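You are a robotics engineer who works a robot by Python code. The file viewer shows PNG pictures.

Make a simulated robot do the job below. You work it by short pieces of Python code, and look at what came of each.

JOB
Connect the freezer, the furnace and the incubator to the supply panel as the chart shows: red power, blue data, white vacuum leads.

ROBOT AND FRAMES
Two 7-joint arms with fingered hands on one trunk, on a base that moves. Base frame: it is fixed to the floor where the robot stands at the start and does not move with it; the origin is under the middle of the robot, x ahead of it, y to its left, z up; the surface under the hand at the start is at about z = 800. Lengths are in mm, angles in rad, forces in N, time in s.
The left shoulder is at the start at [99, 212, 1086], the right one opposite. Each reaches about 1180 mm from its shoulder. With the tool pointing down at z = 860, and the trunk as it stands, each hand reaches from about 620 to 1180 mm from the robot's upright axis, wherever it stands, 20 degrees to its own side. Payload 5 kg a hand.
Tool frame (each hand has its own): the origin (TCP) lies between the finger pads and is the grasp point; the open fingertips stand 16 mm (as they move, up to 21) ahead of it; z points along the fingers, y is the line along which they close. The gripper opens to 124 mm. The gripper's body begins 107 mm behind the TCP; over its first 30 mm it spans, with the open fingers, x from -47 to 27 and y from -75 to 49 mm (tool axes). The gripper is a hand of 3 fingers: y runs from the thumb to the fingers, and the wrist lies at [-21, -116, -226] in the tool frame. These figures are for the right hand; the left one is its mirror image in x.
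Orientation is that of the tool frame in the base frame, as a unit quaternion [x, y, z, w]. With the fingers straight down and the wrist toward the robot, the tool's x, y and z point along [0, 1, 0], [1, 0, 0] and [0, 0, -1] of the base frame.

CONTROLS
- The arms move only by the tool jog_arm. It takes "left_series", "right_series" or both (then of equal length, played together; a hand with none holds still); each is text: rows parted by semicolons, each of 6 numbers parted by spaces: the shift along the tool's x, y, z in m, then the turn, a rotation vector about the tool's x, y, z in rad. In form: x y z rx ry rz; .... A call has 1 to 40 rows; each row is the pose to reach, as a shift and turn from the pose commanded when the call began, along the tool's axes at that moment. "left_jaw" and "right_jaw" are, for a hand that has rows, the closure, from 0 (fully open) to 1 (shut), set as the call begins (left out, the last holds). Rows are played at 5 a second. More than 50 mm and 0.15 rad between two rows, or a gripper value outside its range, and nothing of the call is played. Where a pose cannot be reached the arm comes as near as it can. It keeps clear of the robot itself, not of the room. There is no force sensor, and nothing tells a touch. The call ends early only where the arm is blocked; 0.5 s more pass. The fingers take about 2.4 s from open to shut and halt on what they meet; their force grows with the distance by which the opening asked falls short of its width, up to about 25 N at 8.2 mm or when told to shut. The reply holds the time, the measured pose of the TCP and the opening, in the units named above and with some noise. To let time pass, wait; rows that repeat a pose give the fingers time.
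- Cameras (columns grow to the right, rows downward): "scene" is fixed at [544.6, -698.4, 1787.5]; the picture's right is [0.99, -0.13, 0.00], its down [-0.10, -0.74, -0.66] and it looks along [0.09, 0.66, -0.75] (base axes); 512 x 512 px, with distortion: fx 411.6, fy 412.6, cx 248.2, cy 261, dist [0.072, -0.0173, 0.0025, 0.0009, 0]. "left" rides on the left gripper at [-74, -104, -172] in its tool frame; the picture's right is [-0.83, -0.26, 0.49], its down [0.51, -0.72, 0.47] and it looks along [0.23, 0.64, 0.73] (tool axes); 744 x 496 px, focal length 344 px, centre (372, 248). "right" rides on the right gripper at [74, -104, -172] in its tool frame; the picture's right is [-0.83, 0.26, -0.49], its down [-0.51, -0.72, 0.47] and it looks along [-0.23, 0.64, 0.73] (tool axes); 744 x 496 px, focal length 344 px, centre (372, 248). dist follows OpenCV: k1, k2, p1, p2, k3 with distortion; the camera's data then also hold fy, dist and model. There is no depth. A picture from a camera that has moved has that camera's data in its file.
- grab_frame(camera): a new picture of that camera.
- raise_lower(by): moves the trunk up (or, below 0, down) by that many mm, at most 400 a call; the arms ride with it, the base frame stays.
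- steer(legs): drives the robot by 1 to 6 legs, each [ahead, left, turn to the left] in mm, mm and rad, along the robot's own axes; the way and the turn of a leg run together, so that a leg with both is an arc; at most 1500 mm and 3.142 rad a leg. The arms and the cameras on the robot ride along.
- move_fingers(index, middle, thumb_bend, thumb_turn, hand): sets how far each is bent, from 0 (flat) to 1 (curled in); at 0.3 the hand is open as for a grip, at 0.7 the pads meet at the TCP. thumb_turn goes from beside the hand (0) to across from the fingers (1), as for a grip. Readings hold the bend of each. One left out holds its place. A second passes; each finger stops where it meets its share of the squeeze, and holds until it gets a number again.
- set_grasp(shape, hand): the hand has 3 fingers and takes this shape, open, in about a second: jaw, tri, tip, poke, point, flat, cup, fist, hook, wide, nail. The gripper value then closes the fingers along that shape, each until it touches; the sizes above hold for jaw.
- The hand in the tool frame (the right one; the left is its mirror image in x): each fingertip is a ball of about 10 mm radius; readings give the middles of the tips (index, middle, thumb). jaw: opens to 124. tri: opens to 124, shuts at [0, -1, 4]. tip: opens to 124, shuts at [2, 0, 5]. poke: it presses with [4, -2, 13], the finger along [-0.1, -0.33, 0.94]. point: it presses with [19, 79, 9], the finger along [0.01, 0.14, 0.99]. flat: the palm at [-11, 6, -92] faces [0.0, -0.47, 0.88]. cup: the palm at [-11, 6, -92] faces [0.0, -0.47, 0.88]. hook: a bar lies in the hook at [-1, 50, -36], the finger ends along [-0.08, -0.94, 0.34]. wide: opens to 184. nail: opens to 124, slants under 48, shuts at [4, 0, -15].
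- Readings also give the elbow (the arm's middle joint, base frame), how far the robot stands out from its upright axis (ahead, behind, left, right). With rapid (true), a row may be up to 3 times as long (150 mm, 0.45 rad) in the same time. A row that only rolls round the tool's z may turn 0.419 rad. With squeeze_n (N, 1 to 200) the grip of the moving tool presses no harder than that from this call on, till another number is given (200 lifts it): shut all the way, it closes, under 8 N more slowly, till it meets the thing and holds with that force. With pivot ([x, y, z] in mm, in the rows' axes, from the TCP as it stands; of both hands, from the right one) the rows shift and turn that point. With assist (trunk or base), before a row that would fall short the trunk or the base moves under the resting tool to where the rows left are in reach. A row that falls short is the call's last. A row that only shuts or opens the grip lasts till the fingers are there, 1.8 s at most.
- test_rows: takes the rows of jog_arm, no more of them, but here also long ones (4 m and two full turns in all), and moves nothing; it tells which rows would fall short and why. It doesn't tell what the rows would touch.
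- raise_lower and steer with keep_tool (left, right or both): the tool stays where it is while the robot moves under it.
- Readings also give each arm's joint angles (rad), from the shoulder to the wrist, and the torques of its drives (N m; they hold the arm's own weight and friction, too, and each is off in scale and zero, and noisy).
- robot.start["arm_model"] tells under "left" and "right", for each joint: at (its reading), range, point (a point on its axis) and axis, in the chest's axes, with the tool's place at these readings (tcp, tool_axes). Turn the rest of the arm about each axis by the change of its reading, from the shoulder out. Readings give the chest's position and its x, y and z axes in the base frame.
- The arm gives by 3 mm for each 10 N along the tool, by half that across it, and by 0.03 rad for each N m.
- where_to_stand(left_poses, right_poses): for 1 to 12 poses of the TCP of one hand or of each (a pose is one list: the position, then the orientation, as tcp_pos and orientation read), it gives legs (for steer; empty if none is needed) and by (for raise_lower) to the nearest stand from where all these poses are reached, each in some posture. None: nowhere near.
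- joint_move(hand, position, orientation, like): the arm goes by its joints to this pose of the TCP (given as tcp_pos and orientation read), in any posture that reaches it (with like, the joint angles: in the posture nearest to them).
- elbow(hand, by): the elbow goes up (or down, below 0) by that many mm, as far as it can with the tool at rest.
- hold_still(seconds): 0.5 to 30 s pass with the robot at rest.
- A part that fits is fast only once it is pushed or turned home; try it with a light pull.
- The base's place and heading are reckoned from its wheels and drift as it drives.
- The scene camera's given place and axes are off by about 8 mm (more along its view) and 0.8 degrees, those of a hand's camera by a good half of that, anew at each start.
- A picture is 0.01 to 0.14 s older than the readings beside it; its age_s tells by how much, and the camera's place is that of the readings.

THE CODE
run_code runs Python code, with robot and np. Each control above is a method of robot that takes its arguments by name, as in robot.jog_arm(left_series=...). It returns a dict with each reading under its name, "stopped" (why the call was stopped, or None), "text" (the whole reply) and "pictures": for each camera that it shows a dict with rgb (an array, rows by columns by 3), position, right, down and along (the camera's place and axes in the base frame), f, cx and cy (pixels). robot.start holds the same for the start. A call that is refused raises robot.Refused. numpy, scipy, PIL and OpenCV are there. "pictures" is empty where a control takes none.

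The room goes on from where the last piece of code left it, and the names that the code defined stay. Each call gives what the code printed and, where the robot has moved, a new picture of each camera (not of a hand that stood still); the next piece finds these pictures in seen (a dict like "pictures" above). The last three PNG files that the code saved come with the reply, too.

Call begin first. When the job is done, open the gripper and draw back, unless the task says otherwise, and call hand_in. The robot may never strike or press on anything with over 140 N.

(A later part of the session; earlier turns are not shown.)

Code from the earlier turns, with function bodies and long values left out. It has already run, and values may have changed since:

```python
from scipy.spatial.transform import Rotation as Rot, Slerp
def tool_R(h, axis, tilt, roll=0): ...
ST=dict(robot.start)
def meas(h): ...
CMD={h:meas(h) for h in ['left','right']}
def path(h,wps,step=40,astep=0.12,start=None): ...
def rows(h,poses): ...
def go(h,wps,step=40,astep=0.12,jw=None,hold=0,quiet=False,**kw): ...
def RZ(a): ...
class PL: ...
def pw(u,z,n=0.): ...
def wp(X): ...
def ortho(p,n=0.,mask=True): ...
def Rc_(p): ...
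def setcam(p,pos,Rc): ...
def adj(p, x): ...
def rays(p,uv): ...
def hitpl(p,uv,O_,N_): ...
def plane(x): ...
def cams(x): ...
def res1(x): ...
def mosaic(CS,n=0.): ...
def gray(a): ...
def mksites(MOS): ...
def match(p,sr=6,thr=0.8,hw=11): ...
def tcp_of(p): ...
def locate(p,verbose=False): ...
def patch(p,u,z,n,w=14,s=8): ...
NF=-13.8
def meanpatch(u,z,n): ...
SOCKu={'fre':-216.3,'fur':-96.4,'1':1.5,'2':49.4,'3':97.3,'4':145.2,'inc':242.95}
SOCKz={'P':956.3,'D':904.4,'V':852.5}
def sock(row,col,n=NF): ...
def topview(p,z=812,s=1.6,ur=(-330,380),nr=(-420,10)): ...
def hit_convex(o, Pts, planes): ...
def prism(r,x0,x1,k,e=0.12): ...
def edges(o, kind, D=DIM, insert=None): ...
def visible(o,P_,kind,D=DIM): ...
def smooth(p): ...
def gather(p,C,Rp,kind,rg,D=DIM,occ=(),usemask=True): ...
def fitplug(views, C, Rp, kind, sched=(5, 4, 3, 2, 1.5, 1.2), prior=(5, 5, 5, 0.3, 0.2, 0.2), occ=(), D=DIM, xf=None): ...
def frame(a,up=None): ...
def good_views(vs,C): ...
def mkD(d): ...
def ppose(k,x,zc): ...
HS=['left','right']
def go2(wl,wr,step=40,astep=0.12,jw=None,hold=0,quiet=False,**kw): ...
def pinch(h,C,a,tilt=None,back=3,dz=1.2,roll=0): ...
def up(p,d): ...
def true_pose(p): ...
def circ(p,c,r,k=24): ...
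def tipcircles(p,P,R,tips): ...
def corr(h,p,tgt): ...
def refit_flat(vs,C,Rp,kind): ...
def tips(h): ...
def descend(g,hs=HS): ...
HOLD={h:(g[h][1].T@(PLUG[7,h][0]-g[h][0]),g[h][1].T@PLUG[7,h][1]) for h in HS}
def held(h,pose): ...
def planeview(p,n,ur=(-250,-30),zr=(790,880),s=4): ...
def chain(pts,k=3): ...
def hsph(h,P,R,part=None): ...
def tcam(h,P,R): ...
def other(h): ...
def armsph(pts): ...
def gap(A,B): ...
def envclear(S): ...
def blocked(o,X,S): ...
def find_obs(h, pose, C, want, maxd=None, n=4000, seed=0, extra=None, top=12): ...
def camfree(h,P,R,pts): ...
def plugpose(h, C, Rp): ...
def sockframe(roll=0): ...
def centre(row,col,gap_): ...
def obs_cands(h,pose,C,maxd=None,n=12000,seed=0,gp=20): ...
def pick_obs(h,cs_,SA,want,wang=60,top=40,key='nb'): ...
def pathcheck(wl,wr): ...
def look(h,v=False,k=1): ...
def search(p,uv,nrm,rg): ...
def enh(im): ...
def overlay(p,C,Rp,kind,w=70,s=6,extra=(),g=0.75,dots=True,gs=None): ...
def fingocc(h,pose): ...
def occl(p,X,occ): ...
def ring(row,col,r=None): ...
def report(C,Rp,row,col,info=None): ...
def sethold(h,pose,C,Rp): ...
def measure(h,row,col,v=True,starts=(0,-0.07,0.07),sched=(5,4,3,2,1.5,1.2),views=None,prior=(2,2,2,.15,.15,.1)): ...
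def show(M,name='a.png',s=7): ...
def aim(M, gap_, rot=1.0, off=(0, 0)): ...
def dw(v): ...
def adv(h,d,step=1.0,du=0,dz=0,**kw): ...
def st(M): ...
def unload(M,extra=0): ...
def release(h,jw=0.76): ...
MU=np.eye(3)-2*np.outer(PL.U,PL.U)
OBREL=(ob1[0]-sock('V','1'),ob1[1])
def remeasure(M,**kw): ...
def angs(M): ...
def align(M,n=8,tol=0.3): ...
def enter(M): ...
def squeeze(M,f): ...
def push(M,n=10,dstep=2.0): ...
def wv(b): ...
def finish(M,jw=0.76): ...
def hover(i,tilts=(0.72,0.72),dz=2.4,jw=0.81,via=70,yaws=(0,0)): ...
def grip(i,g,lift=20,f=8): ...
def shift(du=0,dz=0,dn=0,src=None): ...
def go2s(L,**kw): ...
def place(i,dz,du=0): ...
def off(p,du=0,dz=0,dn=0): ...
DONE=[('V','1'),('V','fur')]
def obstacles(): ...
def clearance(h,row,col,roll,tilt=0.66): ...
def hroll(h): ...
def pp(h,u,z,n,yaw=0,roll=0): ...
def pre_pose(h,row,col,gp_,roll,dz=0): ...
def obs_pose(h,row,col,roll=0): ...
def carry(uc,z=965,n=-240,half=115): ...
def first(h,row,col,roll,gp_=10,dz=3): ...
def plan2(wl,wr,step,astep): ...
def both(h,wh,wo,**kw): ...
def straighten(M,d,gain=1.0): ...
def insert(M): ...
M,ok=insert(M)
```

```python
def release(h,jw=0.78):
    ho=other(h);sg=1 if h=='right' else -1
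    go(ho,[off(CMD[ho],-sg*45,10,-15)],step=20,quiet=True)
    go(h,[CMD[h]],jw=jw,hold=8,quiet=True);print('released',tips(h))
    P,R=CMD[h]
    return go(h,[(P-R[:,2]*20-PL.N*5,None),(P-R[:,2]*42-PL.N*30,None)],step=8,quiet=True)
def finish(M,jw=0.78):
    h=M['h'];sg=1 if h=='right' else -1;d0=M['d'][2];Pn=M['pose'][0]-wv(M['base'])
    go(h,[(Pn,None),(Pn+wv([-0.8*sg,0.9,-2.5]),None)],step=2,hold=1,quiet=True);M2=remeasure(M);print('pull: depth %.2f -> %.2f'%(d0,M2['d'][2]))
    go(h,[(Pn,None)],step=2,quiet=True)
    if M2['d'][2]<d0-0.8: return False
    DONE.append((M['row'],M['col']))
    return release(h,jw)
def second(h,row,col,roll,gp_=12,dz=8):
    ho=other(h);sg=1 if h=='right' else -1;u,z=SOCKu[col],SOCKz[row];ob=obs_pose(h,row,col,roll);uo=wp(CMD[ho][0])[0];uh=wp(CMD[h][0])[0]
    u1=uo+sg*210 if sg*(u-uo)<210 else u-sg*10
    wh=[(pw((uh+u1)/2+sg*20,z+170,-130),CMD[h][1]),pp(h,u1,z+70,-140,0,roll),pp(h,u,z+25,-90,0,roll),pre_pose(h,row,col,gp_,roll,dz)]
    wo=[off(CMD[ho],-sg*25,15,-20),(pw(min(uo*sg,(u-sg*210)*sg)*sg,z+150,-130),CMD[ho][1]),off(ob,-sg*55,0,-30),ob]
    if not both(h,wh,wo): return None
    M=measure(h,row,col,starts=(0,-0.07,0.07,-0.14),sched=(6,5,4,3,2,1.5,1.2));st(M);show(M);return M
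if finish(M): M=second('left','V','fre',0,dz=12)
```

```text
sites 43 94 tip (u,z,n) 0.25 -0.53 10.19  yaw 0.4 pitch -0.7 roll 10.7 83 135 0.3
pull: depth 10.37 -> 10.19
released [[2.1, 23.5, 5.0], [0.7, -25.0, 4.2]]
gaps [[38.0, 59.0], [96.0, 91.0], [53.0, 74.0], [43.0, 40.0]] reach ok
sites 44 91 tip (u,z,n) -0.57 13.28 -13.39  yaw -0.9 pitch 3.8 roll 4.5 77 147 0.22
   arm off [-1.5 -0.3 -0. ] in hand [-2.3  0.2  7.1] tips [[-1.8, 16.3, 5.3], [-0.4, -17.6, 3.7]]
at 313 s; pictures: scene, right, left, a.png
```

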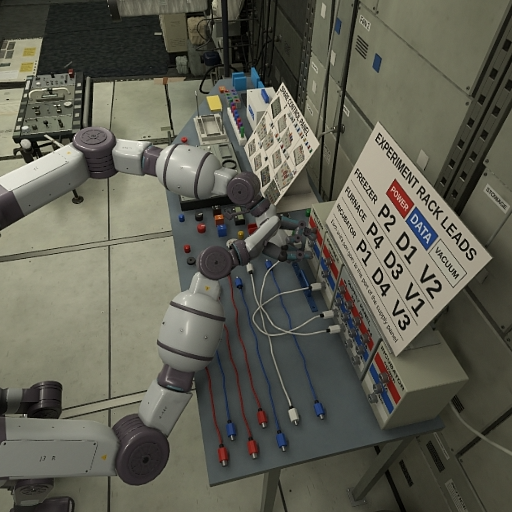

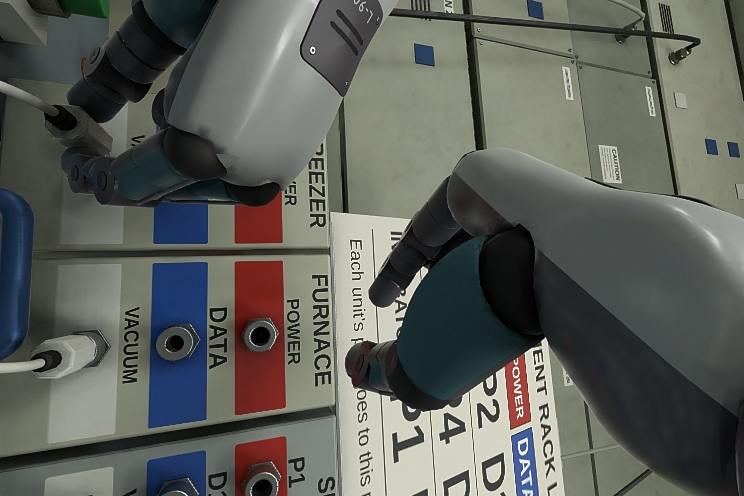

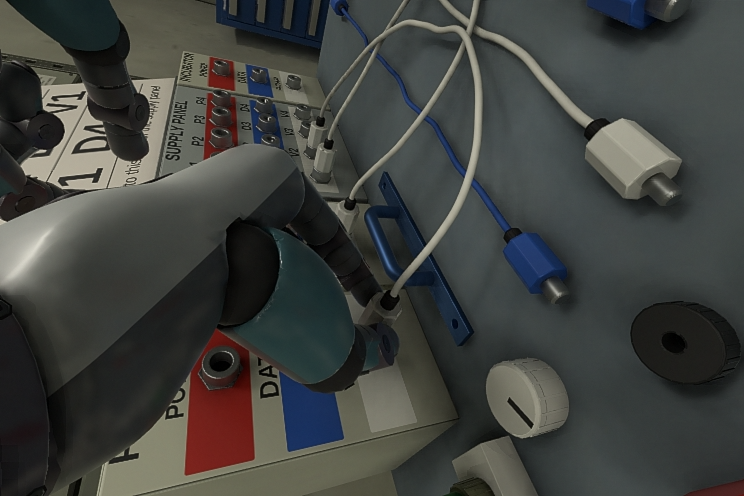

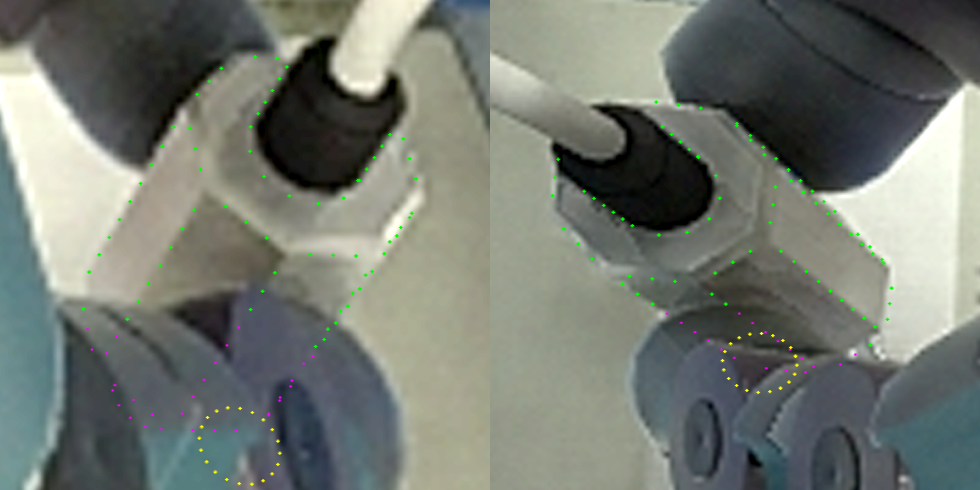

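```python
_aim=aim
def aim(M,gap_,rot=1.0,off=(0,-0.15)): return _aim(M,gap_,rot,off)
def retreat():
    ul,ur=wp(CMD['left'][0]),wp(CMD['right'][0]);z=max(ul[1],ur[1])
    wl=[off(CMD['left'],-35,10,-50),(pw(-215,985,-215),RZ(0.7)@tool_R('left',PL.N,0.6))]
    wr=[off(CMD['right'],35,10,-50),(pw(260,985,-215),RZ(-0.7)@tool_R('right',PL.N,0.6))]
    return both('left',wl,wr,step=30,astep=0.1)
M,ok=insert(M);print(ok)
if ok and finish(M): retreat()
```

```text
sites 41 98 tip (u,z,n) -0.23 -0.29 -3.49  yaw 0.1 pitch -0.3 roll 4.3 82 151 0.3
sites 42 98 tip (u,z,n) -0.25 -0.42 -1.95  yaw -0.1 pitch -0.4 roll 5.3 73 149 0.25
sites 42 98 tip (u,z,n) 0.03 -0.62 -0.81  yaw 0.1 pitch -0.3 roll 5.3 78 150 0.29
sites 43 98 tip (u,z,n) 0.34 0.26 -0.92  yaw 0.4 pitch -0.2 roll 5.1 79 150 0.26
sites 43 98 tip (u,z,n) 0.30 0.12 -1.57  yaw 0.8 pitch 0.8 roll 5.0 74 150 0.23
sites 46 98 tip (u,z,n) 0.10 -0.39 0.87  yaw 0.9 pitch -1.1 roll 4.0 72 150 0.23
   load 0.6 in hand [-2.7 -0.2  7.3]
sites 45 99 tip (u,z,n) 0.07 -0.33 1.44  yaw 1.2 pitch 0.8 roll 3.3 70 144 0.31
   load 1.7 in hand [-2.6  0.   7.4]
sites 44 99 tip (u,z,n) -0.31 -0.53 2.48  yaw 0.7 pitch 1.1 roll 3.2 75 145 0.25
   load 1.7 in hand [-2.8 -0.1  7.2]
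sites 44 99 tip (u,z,n) -0.66 -0.45 3.68  yaw -0.0 pitch 0.0 roll 3.3 74 151 0.2
   load 2.0 in hand [-2.9 -0.2  7.4]
sites 44 99 tip (u,z,n) -0.26 -0.33 4.02  yaw -0.1 pitch 0.3 roll 3.0 80 154 0.23
sites 44 99 tip (u,z,n) 0.20 0.26 4.88  yaw 0.6 pitch 0.8 roll 2.9 77 153 0.21
   load 2.1 in hand [-3.2  0.2  6.7]
sites 44 99 tip (u,z,n) -0.01 0.16 5.30  yaw 1.0 pitch 1.4 roll 3.2 80 146 0.2
   load 3.7 in hand [-3.1  0.2  6.6]
sites 44 98 tip (u,z,n) -0.00 0.08 6.09  yaw 0.9 pitch -0.2 roll 3.5 79 154 0.22
   load 4.5 in hand [-3.4  0.2  6.4]
sites 40 99 tip (u,z,n) 0.06 0.14 8.83  yaw 0.7 pitch 1.2 roll 3.3 80 154 0.23
   load 4.0 in hand [-3.2  0.3  6.5]
sites 40 99 tip (u,z,n) 0.23 0.36 10.57  yaw 0.9 pitch 0.8 roll 3.2 81 154 0.21
   load 4.2 in hand [-3.2  0.4  6.3]
sites 40 99 tip (u,z,n) 0.20 0.41 10.47  yaw 0.4 pitch 0.7 roll 3.0 87 156 0.21
   load 5.9 in hand [-3.5  0.6  6. ]
True
sites 43 99 tip (u,z,n) 0.34 0.29 10.16  yaw 1.6 pitch 0.4 roll 4.7 87 152 0.2
pull: depth 10.47 -> 10.16
released [[-0.9, 24.2, 5.7], [0.2, -23.7, 3.0]]
gaps [[45.0, 59.0], [96.0, 109.0]] reach ok
at 340 s; pictures: scene, right, left, a.png
```

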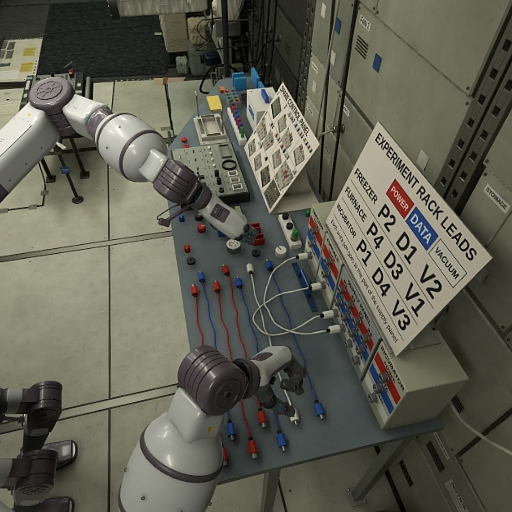

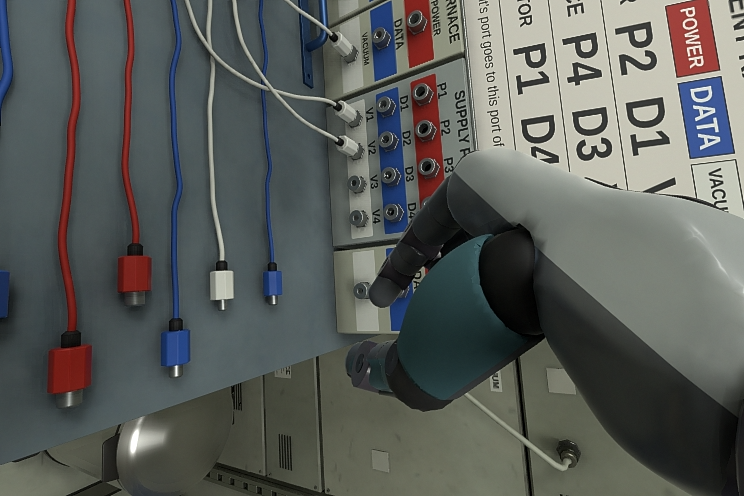

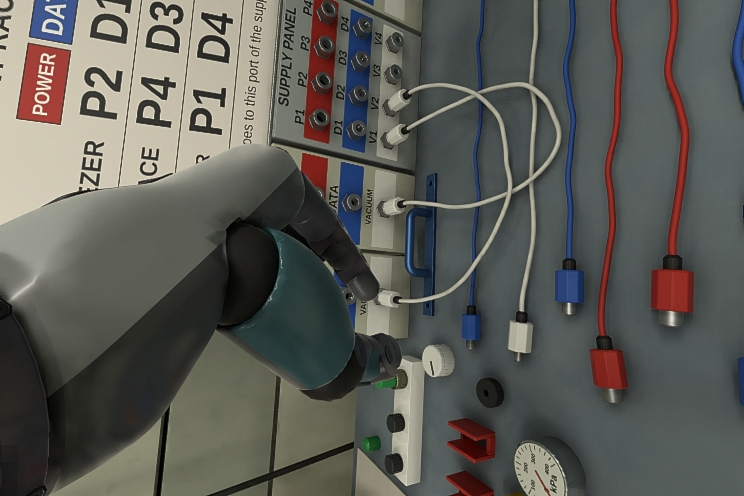

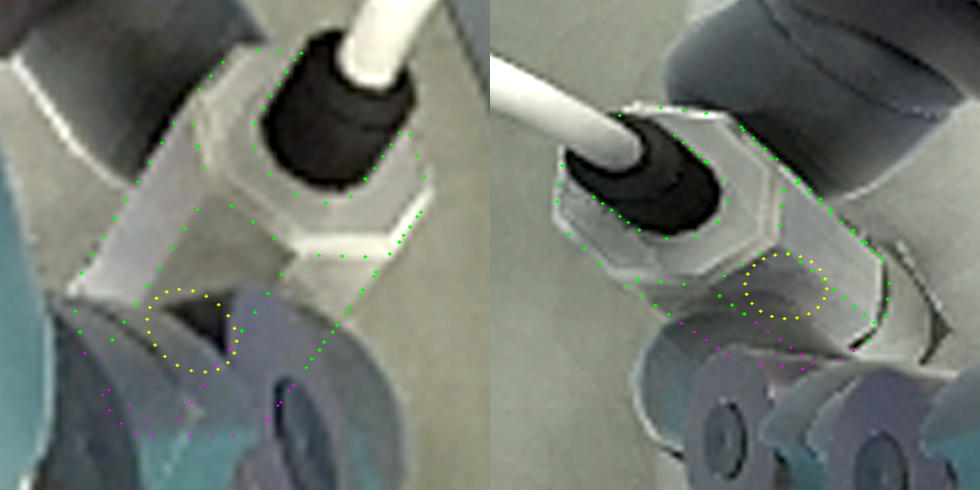

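```python
for r_,c_,h in (('D','1','right'),('D','fre','left'),('V','3','left'),('V','inc','right')):
    print(r_,c_,[clearance(h,r_,c_,x) for x in (-0.3,-0.15,0,0.15,0.3,0.45)])
g=hover(2,(0.68,0.72),via=90)
```

```text
D 1 [np.float64(16.7), np.float64(15.2), np.float64(12.9), np.float64(10.4), np.float64(7.8), np.float64(5.3)]
D fre [np.float64(7.8), np.float64(10.4), np.float64(12.9), np.float64(15.4), np.float64(18.9), np.float64(20.0)]
V 3 [np.float64(-10.2), np.float64(-4.4), np.float64(0.9), np.float64(5.9), np.float64(8.7), np.float64(12.6)]
V inc [np.float64(18.9), np.float64(15.4), np.float64(12.9), np.float64(10.4), np.float64(7.8), np.float64(5.3)]
gaps [[66.0, 57.0], [66.0, 57.0]] reach ok
left sites 39 plug [-239.4  809.7 -126.7] shift [-1.2 -0.1  0.3] yaw -0.0 61 101 0.27 [[-1.8, 20.6, 4.3], [-0.6, -23.0, 3.6]]
right sites 25 plug [ 227.1  809.7 -126.4] shift [ 0.2 -0.1  0. ] yaw -0.6 40 73 0.17 [[1.7, 21.8, 5.6], [-0.2, -21.8, 3.3]]
at 342 s; pictures: scene, right, left, h.png
```

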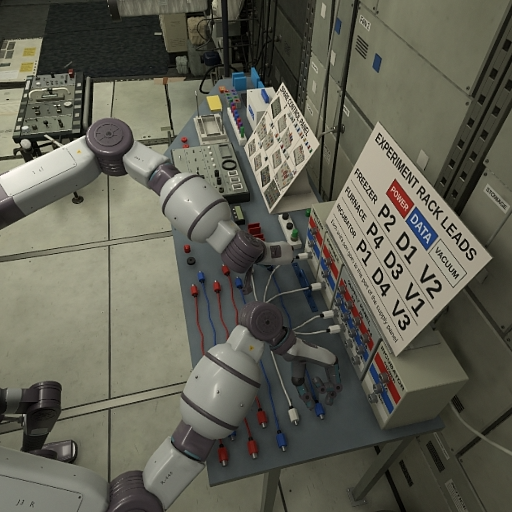

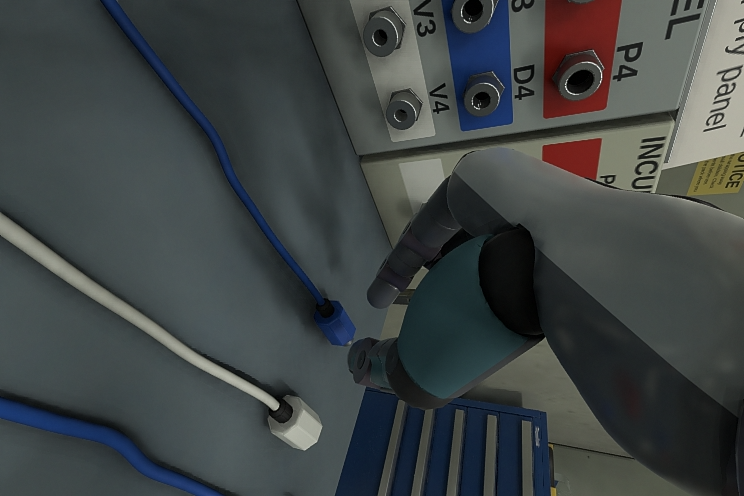

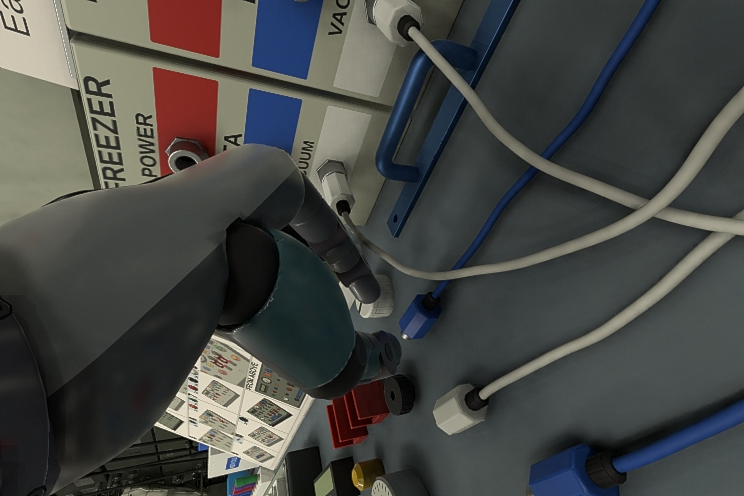

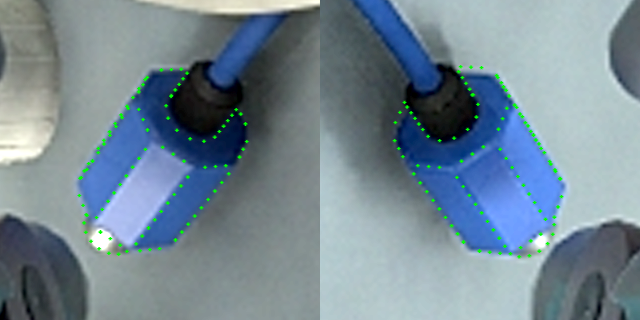

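```python
grip(2,g,lift=14)
go2s([shift(0.5,12,-30),shift(2,32,-90),shift(4,50,-150)],step=12,hold=1)
for h in HS: print(h,tips(h),wp(held(h,meas(h))[0]))
```

```text
left n 45 off [-1.2  0.7 -0.3] [[-1.7, 21.6, 5.0], [-0.6, -23.0, 3.6]]
right n 25 off [-0.2  0.6  0.4] [[2.3, 21.7, 5.3], [-0.2, -21.8, 3.3]]
left [[-1.8, 16.0, 6.1], [0.0, -19.0, 3.6]] 8.1
right [[2.3, 17.9, 4.9], [-0.3, -17.4, 3.2]] 15.1
left [[-1.8, 16.0, 6.1], [-0.6, -20.1, 4.4]] [-235.2  869.7 -276.8]
right [[2.3, 18.4, 6.0], [0.1, -16.5, 4.4]] [ 225.4  872.6 -273.9]
at 352 s; pictures: scene, right, left, g.png
```

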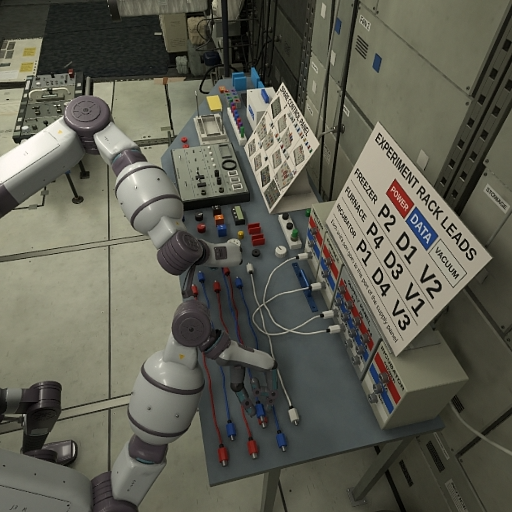

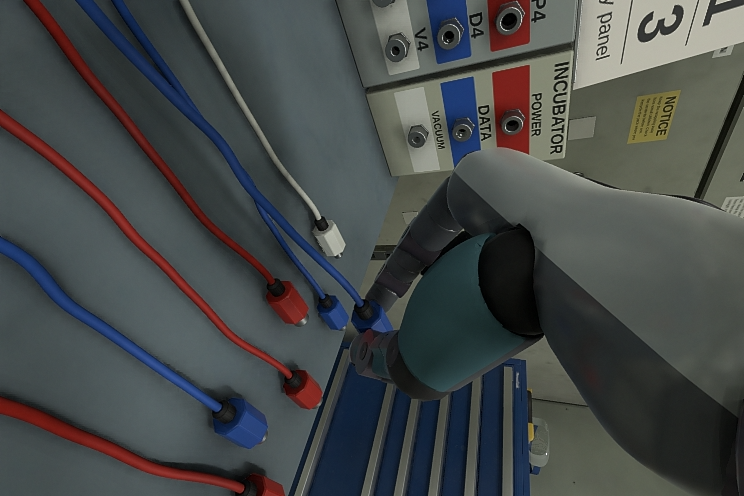

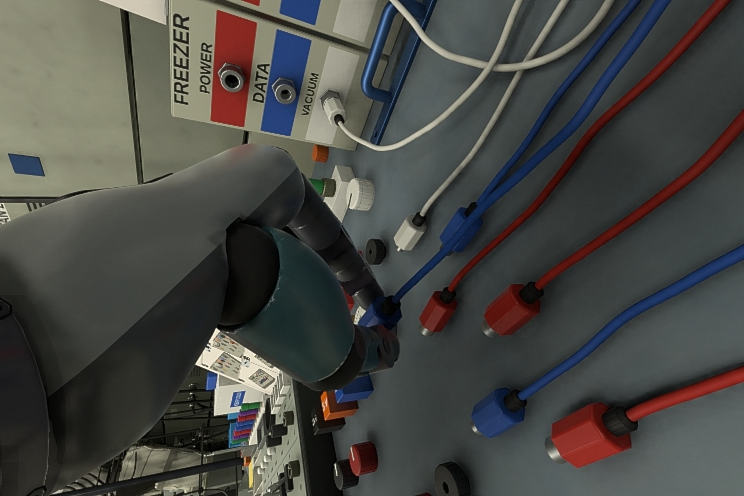

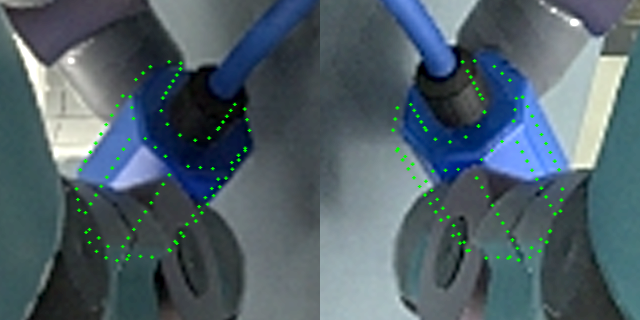

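```python
def hold_y(h):
    t=np.array(ST[h+'_fingertips']);HOLD[h][0][1]=(t[0,1]+t[2,1])/2+0.7
def carry(uc,z=975,n=-240,half=120):
    for h in HS: hold_y(h)
    ul,ur=wp(held('left',CMD['left'])[0])[0],wp(held('right',CMD['right'])[0])[0];u0=(ul+ur)/2;n0=wp(CMD['left'][0])[2]
    def w(t,hf,zz,nn,yaw): c=u0+(uc-u0)*t;return pp('left',c-hf,zz,nn,yaw),pp('right',c+hf,zz,nn,yaw)
    W=[w(0,207,z-55,n0,1.45),w(0.5,172,z,(n0+n)/2,0.85),w(1,half,z,n,0)]
    return both('left',[a for a,b in W],[b for a,b in W],step=25,astep=0.1)
M=None
if carry(-80): M=first('right','D','1',0.0)
```

```text
gaps [[44.0, 205.0], [44.0, 213.0], [99.0, 224.0]] reach ok
gaps [[67.0, 132.0], [49.0, 72.0], [51.0, 39.0]] reach ok
sites 29 73 tip (u,z,n) -0.48 6.33 -9.25  yaw -1.6 pitch 5.1 roll -6.9 61 126 0.29
   arm off [-0.9  0.5  0.4] in hand [-0.1  0.6  7.8] tips [[2.0, 16.5, 6.3], [0.1, -16.5, 4.4]]
at 363 s; pictures: scene, right, left, a.png
```

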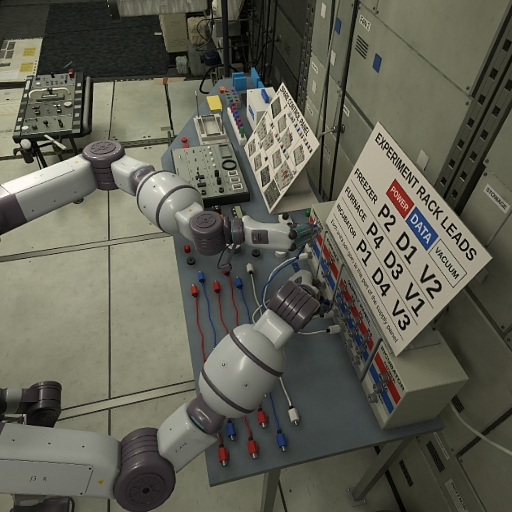

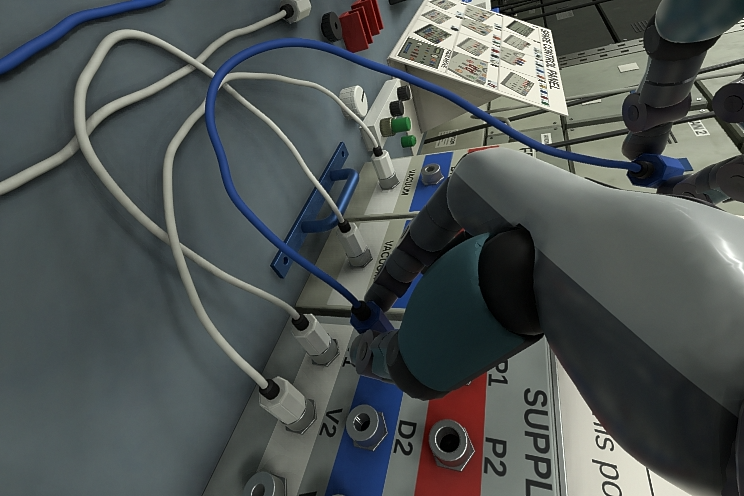

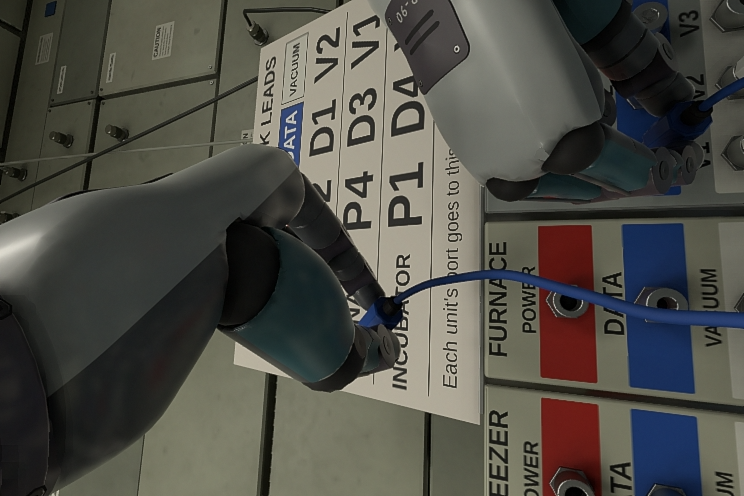

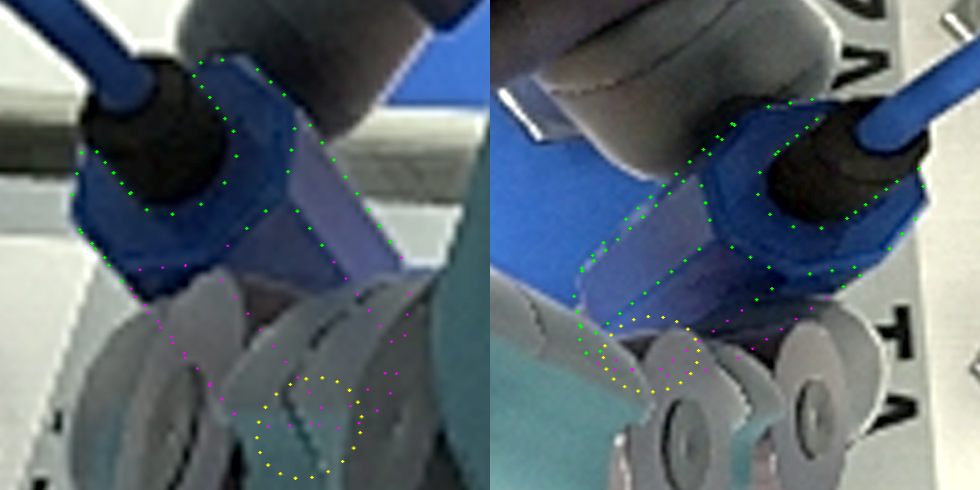

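```python
M,ok=insert(M);print(ok);show(M,'b.png',5)
if ok and finish(M):
    hold_y('left');M=second('left','D','fre',0.0)
```

```text
sites 31 73 tip (u,z,n) -0.74 0.44 -5.49  yaw -0.0 pitch 1.2 roll -6.3 72 135 0.28
sites 32 74 tip (u,z,n) 0.91 -0.98 -1.38  yaw 0.2 pitch -0.1 roll -7.4 68 128 0.22
sites 33 75 tip (u,z,n) 0.77 -0.97 -1.25  yaw 0.1 pitch -0.1 roll -6.9 67 128 0.3
sites 34 76 tip (u,z,n) 0.49 -0.09 -1.04  yaw 0.1 pitch 0.1 roll -7.2 69 128 0.26
sites 33 73 tip (u,z,n) -0.12 0.69 -1.36  yaw 0.4 pitch 0.2 roll -7.1 71 129 0.26
sites 33 74 tip (u,z,n) 0.56 -0.00 -2.27  yaw 1.9 pitch -0.1 roll -5.0 72 133 0.27
sites 21 76 tip (u,z,n) 0.96 -0.38 -1.47  yaw 0.6 pitch 0.2 roll -5.3 75 131 0.31
sites 29 75 tip (u,z,n) 0.29 -0.29 -1.12  yaw 0.5 pitch 0.1 roll -5.1 70 132 0.3
sites 27 75 tip (u,z,n) -0.06 -0.28 1.64  yaw 0.3 pitch -1.1 roll -4.8 65 130 0.29
   load 0.0 in hand [0.5 0.4 7.4]
sites 29 75 tip (u,z,n) 0.68 -0.44 1.93  yaw 1.1 pitch 0.0 roll -4.6 69 131 0.28
   load 0.8 in hand [0.6 0.3 7.1]
sites 29 76 tip (u,z,n) 0.68 -0.58 2.72  yaw 0.4 pitch -0.5 roll -4.1 76 134 0.3
   load 1.0 in hand [0.8 0.4 6.6]
sites 30 76 tip (u,z,n) 0.85 -0.42 4.32  yaw -0.7 pitch 0.9 roll -3.8 72 132 0.25
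   load 0.7 in hand [0.9 0.3 6.7]
sites 30 76 tip (u,z,n) 0.70 -0.54 4.45  yaw -0.2 pitch 0.7 roll -4.0 70 134 0.25
sites 30 76 tip (u,z,n) 0.16 0.13 4.80  yaw -1.1 pitch 1.5 roll -5.2 70 132 0.25
   load 2.0 in hand [0.9 0.8 6.4]
sites 31 77 tip (u,z,n) 0.67 -0.35 5.39  yaw -0.4 pitch 0.0 roll -4.6 70 134 0.29
   load 3.1 in hand [1.3 0.6 6.2]
sites 29 76 tip (u,z,n) 0.60 -0.58 6.49  yaw -2.2 pitch 0.8 roll -4.9 69 136 0.28
   load 3.4 in hand [ 2.  -0.   6.3]
sites 31 77 tip (u,z,n) 0.50 -0.40 8.69  yaw -2.3 pitch 1.5 roll -5.4 73 135 0.29
   load 3.3 in hand [ 1.9 -0.   6.2]
sites 32 78 tip (u,z,n) -0.16 -0.20 9.95  yaw -2.4 pitch 1.4 roll -6.3 68 137 0.25
   load 3.8 in hand [2.  0.4 6. ]
sites 32 78 tip (u,z,n) -0.65 0.54 10.20  yaw -1.1 pitch 1.6 roll -3.7 80 136 0.21
   load 5.2 in hand [2.2 1.1 5.7]
True
sites 32 77 tip (u,z,n) -0.29 0.33 10.33  yaw -0.4 pitch 0.7 roll -3.7 77 133 0.27
pull: depth 10.20 -> 10.33
released [[1.8, 23.9, 5.5], [0.0, -25.4, 4.1]]
gaps [[47.0, 59.0], [70.0, 90.0], [51.0, 74.0], [43.0, 39.0]] reach ok
sites 40 71 tip (u,z,n) -0.92 7.74 -11.47  yaw 3.4 pitch 5.0 roll 4.5 80 149 0.28
   arm off [-2.7 -1.9  1.1] in hand [-2.3 -1.5  7.3] tips [[-3.4, 16.0, 5.1], [-0.4, -19.3, 4.0]]
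at 400 s; pictures: scene, right, left, b.png, a.png
```

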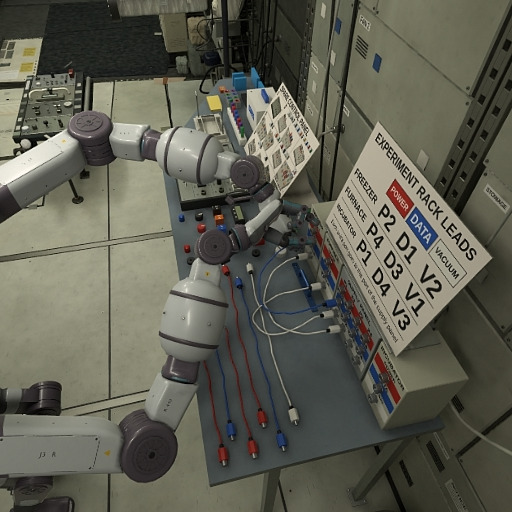

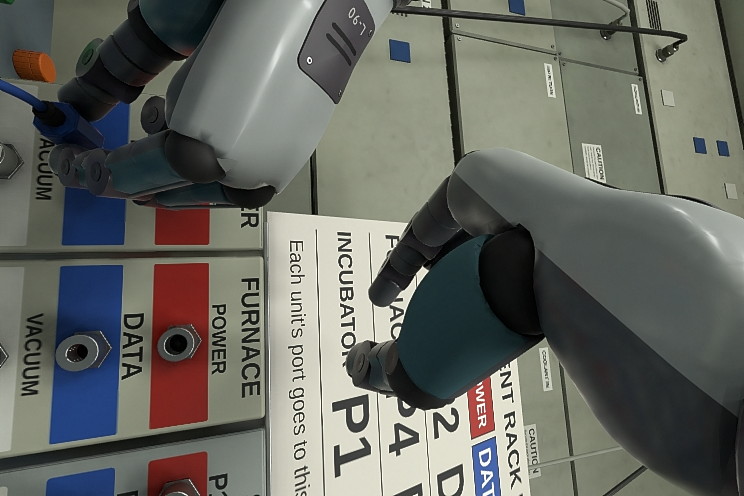

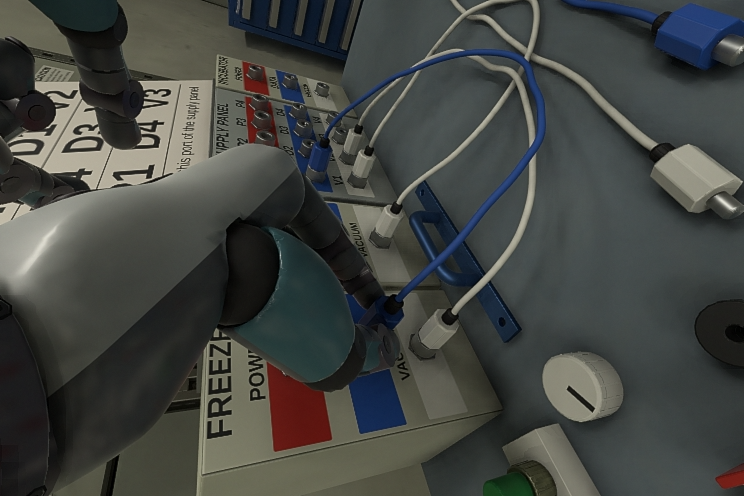

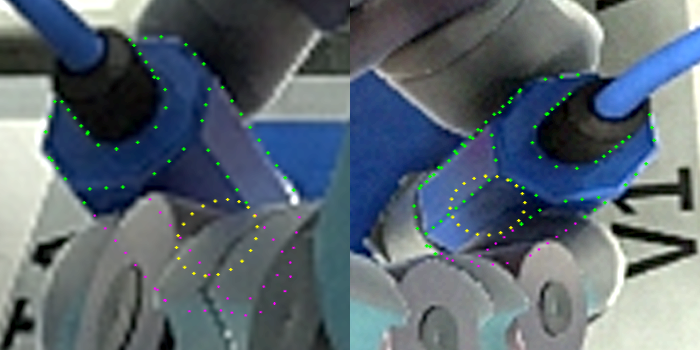

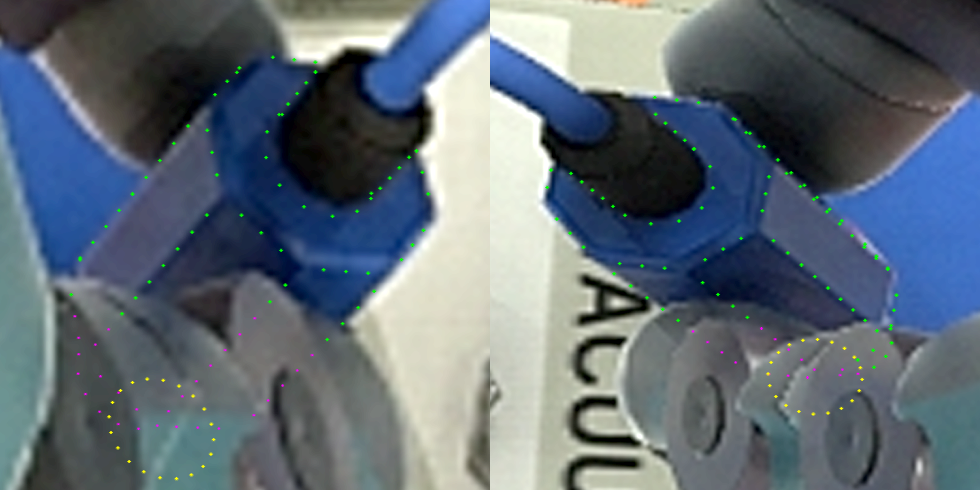

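```python
M,ok=insert(M);print(ok);show(M,'a.png',5)
g=None
if ok and finish(M) and retreat(): g=hover(4,via=90)
```

```text
sites 58 72 tip (u,z,n) 0.30 1.37 -4.33  yaw -1.2 pitch 0.6 roll 5.3 85 148 0.26
sites 54 70 tip (u,z,n) 1.02 -0.35 -0.76  yaw 2.1 pitch 0.0 roll 5.1 84 148 0.2
sites 61 73 tip (u,z,n) -0.32 0.45 0.13  yaw 0.5 pitch 0.7 roll 4.1 87 158 0.23
sites 59 71 tip (u,z,n) 0.69 -0.68 -1.39  yaw 0.8 pitch 0.3 roll 4.3 89 158 0.21
sites 59 71 tip (u,z,n) 0.88 -0.94 -1.41  yaw 1.2 pitch -0.2 roll 4.1 89 157 0.21
sites 64 73 tip (u,z,n) -0.43 0.91 -1.71  yaw -1.2 pitch 1.9 roll 3.5 80 157 0.25
sites 59 72 tip (u,z,n) -0.65 -0.47 -1.40  yaw -0.9 pitch -0.5 roll 3.3 86 158 0.22
sites 58 72 tip (u,z,n) 0.47 -0.95 -1.72  yaw -0.5 pitch -1.7 roll 3.1 85 156 0.25
sites 58 72 tip (u,z,n) -0.52 0.47 -1.44  yaw 0.2 pitch 0.6 roll 4.7 86 158 0.29
sites 58 72 tip (u,z,n) -0.43 0.57 -1.26  yaw 0.4 pitch 1.0 roll 4.5 88 158 0.23
not aligned
False
at 412 s; pictures: scene, left, a.png
```

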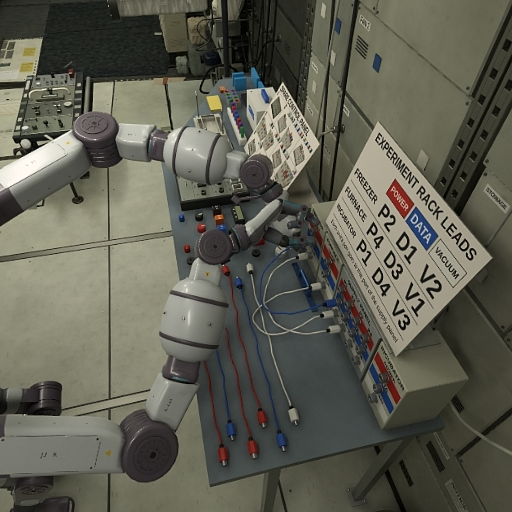

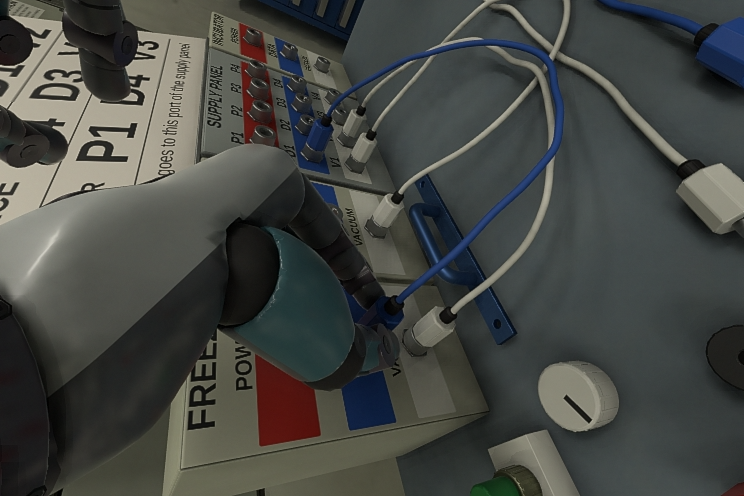

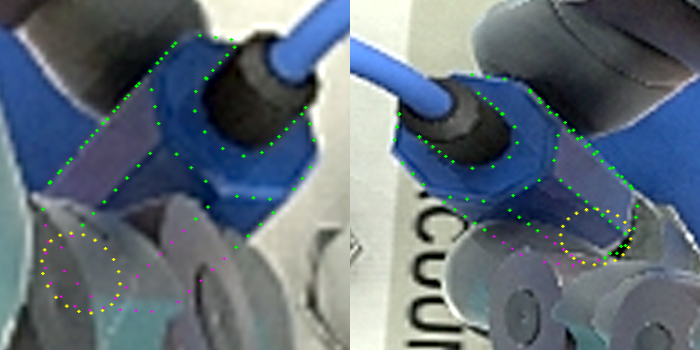

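```python
def align(M,n=10,tol=0.42):
    h=M['h']
    for i in range(n):
        if M['info']['n']<35: print('poor fit');return M,False
        e=M['d']+[0,0.15,0];a=np.abs(angs(M)).max()
        if np.abs(e[:2]).max()<tol+0.03*max(0,i-3) and -2.4<e[2]<0.2 and a<2.2: return M,True
        far=np.abs(e[:2]).max()>2.5 or a>3 or e[2]<-5
        P,R=aim(M,3.5 if far else 1.3,(0.95 if far else 0.7) if a>2.0 else 0.0)
        if not far and a<=2.0: P=CMD[h][0]+(P-CMD[h][0])*(0.85 if np.abs(e).max()>2 else 0.6)
        go(h,[(P,R)],step=4,hold=1,quiet=True);M=remeasure(M)
    return M,False
M,ok=insert(M);print(ok);show(M,'a.png',5)
g=None
if ok and finish(M) and retreat(): g=hover(4,via=90)
```

```text
sites 58 71 tip (u,z,n) 0.57 -0.94 -1.42  yaw 0.2 pitch 0.6 roll 4.4 82 158 0.29
sites 59 72 tip (u,z,n) -0.58 0.31 -1.17  yaw 0.0 pitch 1.0 roll 4.6 84 158 0.27
sites 59 72 tip (u,z,n) -0.54 0.29 -1.12  yaw 0.1 pitch 1.1 roll 4.5 82 158 0.21
sites 59 72 tip (u,z,n) -0.56 0.37 -1.15  yaw 0.1 pitch 1.2 roll 4.6 84 158 0.24
sites 57 72 tip (u,z,n) 0.54 0.35 -1.32  yaw 0.1 pitch 1.2 roll 4.5 84 158 0.2
sites 57 72 tip (u,z,n) 0.63 0.42 -1.19  yaw 0.3 pitch 1.4 roll 4.1 85 157 0.25
sites 58 72 tip (u,z,n) -0.68 0.17 -1.13  yaw -0.1 pitch 1.1 roll 4.7 84 158 0.22
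sites 58 69 tip (u,z,n) -0.32 -1.07 -1.01  yaw 0.4 pitch 1.0 roll 4.1 86 158 0.28
sites 57 72 tip (u,z,n) 0.65 0.19 -1.23  yaw 0.3 pitch 1.4 roll 4.2 85 158 0.24
sites 56 69 tip (u,z,n) 0.19 -1.06 -2.22  yaw 0.0 pitch 1.2 roll 4.8 83 158 0.24
not aligned
False
at 419 s; pictures: scene, a.png
```

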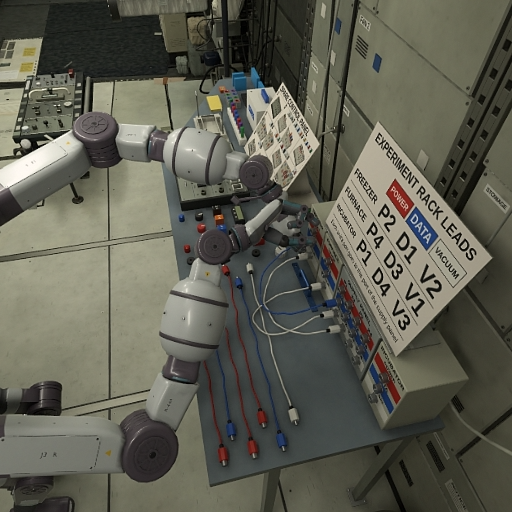

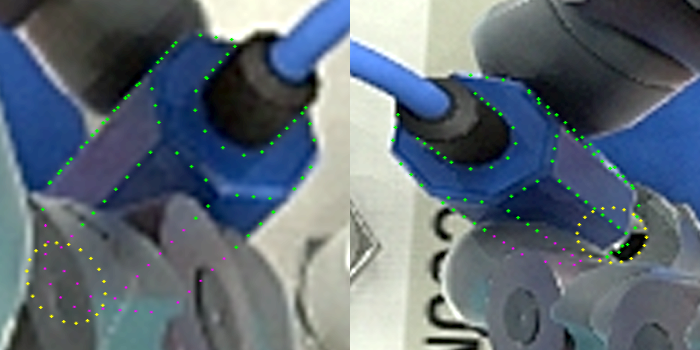

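```python
def align(M,n=10,tol=0.5):
    h=M['h']
    for i in range(n):
        if M['info']['n']<35: print('poor fit');return M,False
        e=M['d']+[0,0.15,0];a=np.abs(angs(M)).max()
        if np.abs(e[:2]).max()<min(0.75,tol+0.1*max(0,i-2)) and -2.4<e[2]<0.2 and a<2.2: return M,True
        far=np.abs(e[:2]).max()>2.5 or a>3 or e[2]<-5
        P,R=aim(M,3.5 if far else 1.3,(0.95 if far else 0.7) if a>2.0 else 0.0)
        if not far and a<=2.0: P=CMD[h][0]+(P-CMD[h][0])*(0.85 if np.abs(e).max()>2 else 0.5)
        go(h,[(P,R)],step=4,hold=1,quiet=True);M=remeasure(M)
    return M,False
def insert(M):
    h=M['h'];M,ok=align(M,10)
    if not ok: print('not aligned');show(M);return M,False
    base=dw(M['pose'][0]-CMD[h][0]);ld=lambda M:-(dw(M['pose'][0]-CMD[h][0])-base)[2]
    adv(h,-M['d'][2]+2.0,du=-0.5*M['d'][0],dz=-0.5*(M['d'][1]+0.15));M=remeasure(M)
    for i in range(6):
        print('   load %.1f'%ld(M),'in hand',HOLD[h][0])
        if M['d'][2]>2.9: break
        if np.abs(M['d'][:2]).max()>1.3 or np.abs(angs(M)).max()>7 or ld(M)>3.5: print('does not enter');M['base']=base;show(M);return M,False
        straighten(M,1.4,0.8);M=remeasure(M)
    else:
        print('slow entry');M['base']=base;show(M);return M,False
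    M=squeeze(M,13);M['base']=base
    M,ok=push(M,12);show(M,'a.png',5);return M,ok
M,ok=insert(M);print(ok)
g=None
if ok and finish(M) and retreat(): g=hover(4,via=90)
```

```text
sites 58 72 tip (u,z,n) 0.60 0.12 -0.70  yaw 0.5 pitch 1.1 roll 3.6 83 157 0.24
sites 57 71 tip (u,z,n) -0.31 0.00 -2.08  yaw -1.4 pitch 1.2 roll 3.8 87 152 0.24
sites 62 72 tip (u,z,n) 0.10 0.12 1.40  yaw -2.3 pitch 1.6 roll 4.0 82 149 0.21
   load 0.0 in hand [-2.9 -0.8  7.5]
sites 61 73 tip (u,z,n) 0.16 0.24 2.42  yaw -0.7 pitch -0.1 roll 4.5 84 151 0.23
   load 0.8 in hand [-2.5 -1.   7.4]
sites 61 74 tip (u,z,n) 0.42 -0.01 3.03  yaw 0.8 pitch -0.5 roll 3.7 86 160 0.27
   load 1.2 in hand [-2.7 -0.6  7.1]
sites 62 72 tip (u,z,n) 0.30 0.21 3.80  yaw 1.1 pitch 0.6 roll 4.6 79 159 0.22
sites 64 74 tip (u,z,n) 0.46 -0.11 4.65  yaw 1.6 pitch -0.3 roll 5.3 79 151 0.27
   load 1.8 in hand [-2.6 -0.5  7.4]
sites 63 73 tip (u,z,n) 0.98 -0.50 4.80  yaw 2.1 pitch -0.1 roll 3.7 80 159 0.27
   load 3.3 in hand [-2.9 -0.4  7.2]
sites 68 74 tip (u,z,n) 0.28 0.02 6.31  yaw -0.6 pitch 2.1 roll 3.6 81 162 0.29
   load 3.4 in hand [-3.3 -0.9  7.1]
sites 66 76 tip (u,z,n) 0.17 0.22 8.70  yaw -0.4 pitch 2.5 roll 4.7 87 162 0.26
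   load 3.0 in hand [-3.2 -0.9  6.9]
sites 66 76 tip (u,z,n) 0.16 0.48 9.92  yaw 0.0 pitch 3.0 roll 4.6 85 161 0.2
   load 3.9 in hand [-3.1 -0.8  7. ]
sites 66 77 tip (u,z,n) 0.24 0.13 10.34  yaw 0.1 pitch 0.1 roll 3.5 93 162 0.24
   load 3.9 in hand [-3.1 -0.8  6.8]
sites 66 77 tip (u,z,n) 0.54 0.04 10.38  yaw 0.8 pitch -0.1 roll 5.0 79 153 0.27
   load 5.3 in hand [-3.5 -0.8  6.4]
True
sites 66 76 tip (u,z,n) 0.49 0.77 9.25  yaw 0.7 pitch 1.4 roll 5.3 79 162 0.28
pull: depth 10.38 -> 9.25
at 434 s; pictures: scene, left, a.png
```

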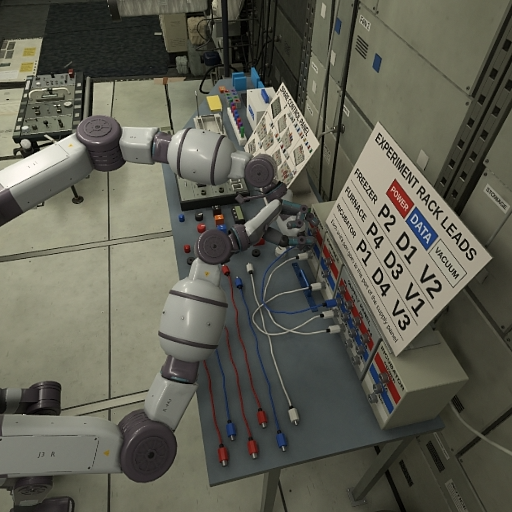

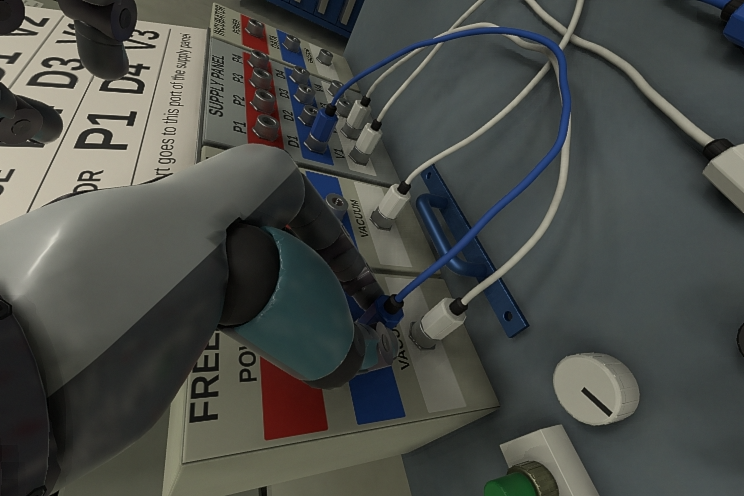

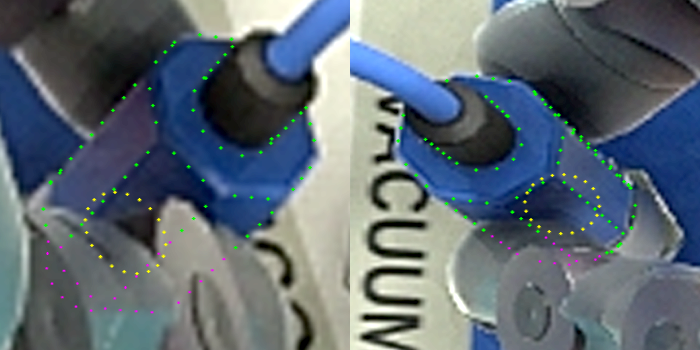

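```python
base=M['base'];print(base)
def ldv(M): return dw(M['pose'][0]-CMD[M['h']][0])-base
M={**remeasure(M),'base':base};print(ldv(M),ST['left_joint torques'])
M,ok=push(M,8);print(ok,ST['left_joint torques'])
straighten(M,1.5,0.7);M={**remeasure(M),'base':base};print(ldv(M),ST['left_joint torques'])
Pn=M['pose'][0]-wv(base);go('left',[(Pn,None)],step=2,hold=1,quiet=True)
for k in range(4):
    M2=remeasure(M);print('   ',k,ldv(M2),HOLD['left'][0],ST['left_joint torques'])
    if k<3: adv('left',-0.8,du=0.25,dz=0.3)
```

```text
[-1.1 -0.4 -0.4]
sites 66 77 tip (u,z,n) 0.21 0.07 10.39  yaw 0.5 pitch 0.1 roll 6.0 84 152 0.27
[ 0.2  0.1 -1.3] [57.63, -0.09, 13.07, -7.57, 0.14, 1.55, -0.08]
sites 66 77 tip (u,z,n) 0.50 0.42 10.40  yaw 0.9 pitch 0.6 roll 4.9 89 162 0.26
   load 2.5 in hand [-3.4 -0.8  7.1]
sites 66 77 tip (u,z,n) 0.70 0.58 10.39  yaw 1.2 pitch 0.9 roll 4.9 87 163 0.24
   load 4.2 in hand [-3.6 -0.8  6.9]
sites 67 77 tip (u,z,n) 0.28 0.28 10.35  yaw 0.5 pitch 0.5 roll 6.5 85 155 0.21
   load 5.6 in hand [-4.3 -1.   6.9]
True [58.37, 0.0, 12.82, -10.39, -0.33, 3.02, -0.56]
sites 66 78 tip (u,z,n) 0.61 0.43 10.33  yaw 0.9 pitch 0.5 roll 4.7 87 166 0.2
[ 1.1  2.8 -6.4] [59.22, 0.65, 13.3, -13.26, -0.78, 4.17, -0.98]
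sites 67 77 tip (u,z,n) 0.70 -0.21 10.34  yaw 1.0 pitch -0.8 roll 4.2 88 164 0.29
    0 [-0.1  0.2 -1.1] [-4.2 -0.8  7.3] [58.95, -0.03, 13.32, -7.39, 0.25, 1.94, -0.13]
sites 67 77 tip (u,z,n) 0.81 -0.02 10.39  yaw 1.2 pitch -0.6 roll 4.4 89 164 0.22
    1 [-0.2 -0.2 -0.4] [-3.9 -0.9  7.2] [58.45, -0.87, 13.59, -6.77, 0.51, 1.59, -0.1]
sites 66 77 tip (u,z,n) 0.14 0.22 10.39  yaw 0.2 pitch 0.1 roll 6.5 81 154 0.24
    2 [-0.3 -0.7 -0. ] [-3.5 -1.2  7.3] [59.08, 0.22, 13.69, -7.08, 0.28, 1.48, 0.07]
sites 65 77 tip (u,z,n) 0.26 0.28 10.25  yaw 0.3 pitch 0.2 roll 5.9 80 154 0.24
    3 [-0.5 -1.   0.5] [-3.3 -1.2  7.4] [61.01, -0.07, 14.89, -7.58, 0.6, 1.59, 0.07]
at 441 s; pictures: scene
```

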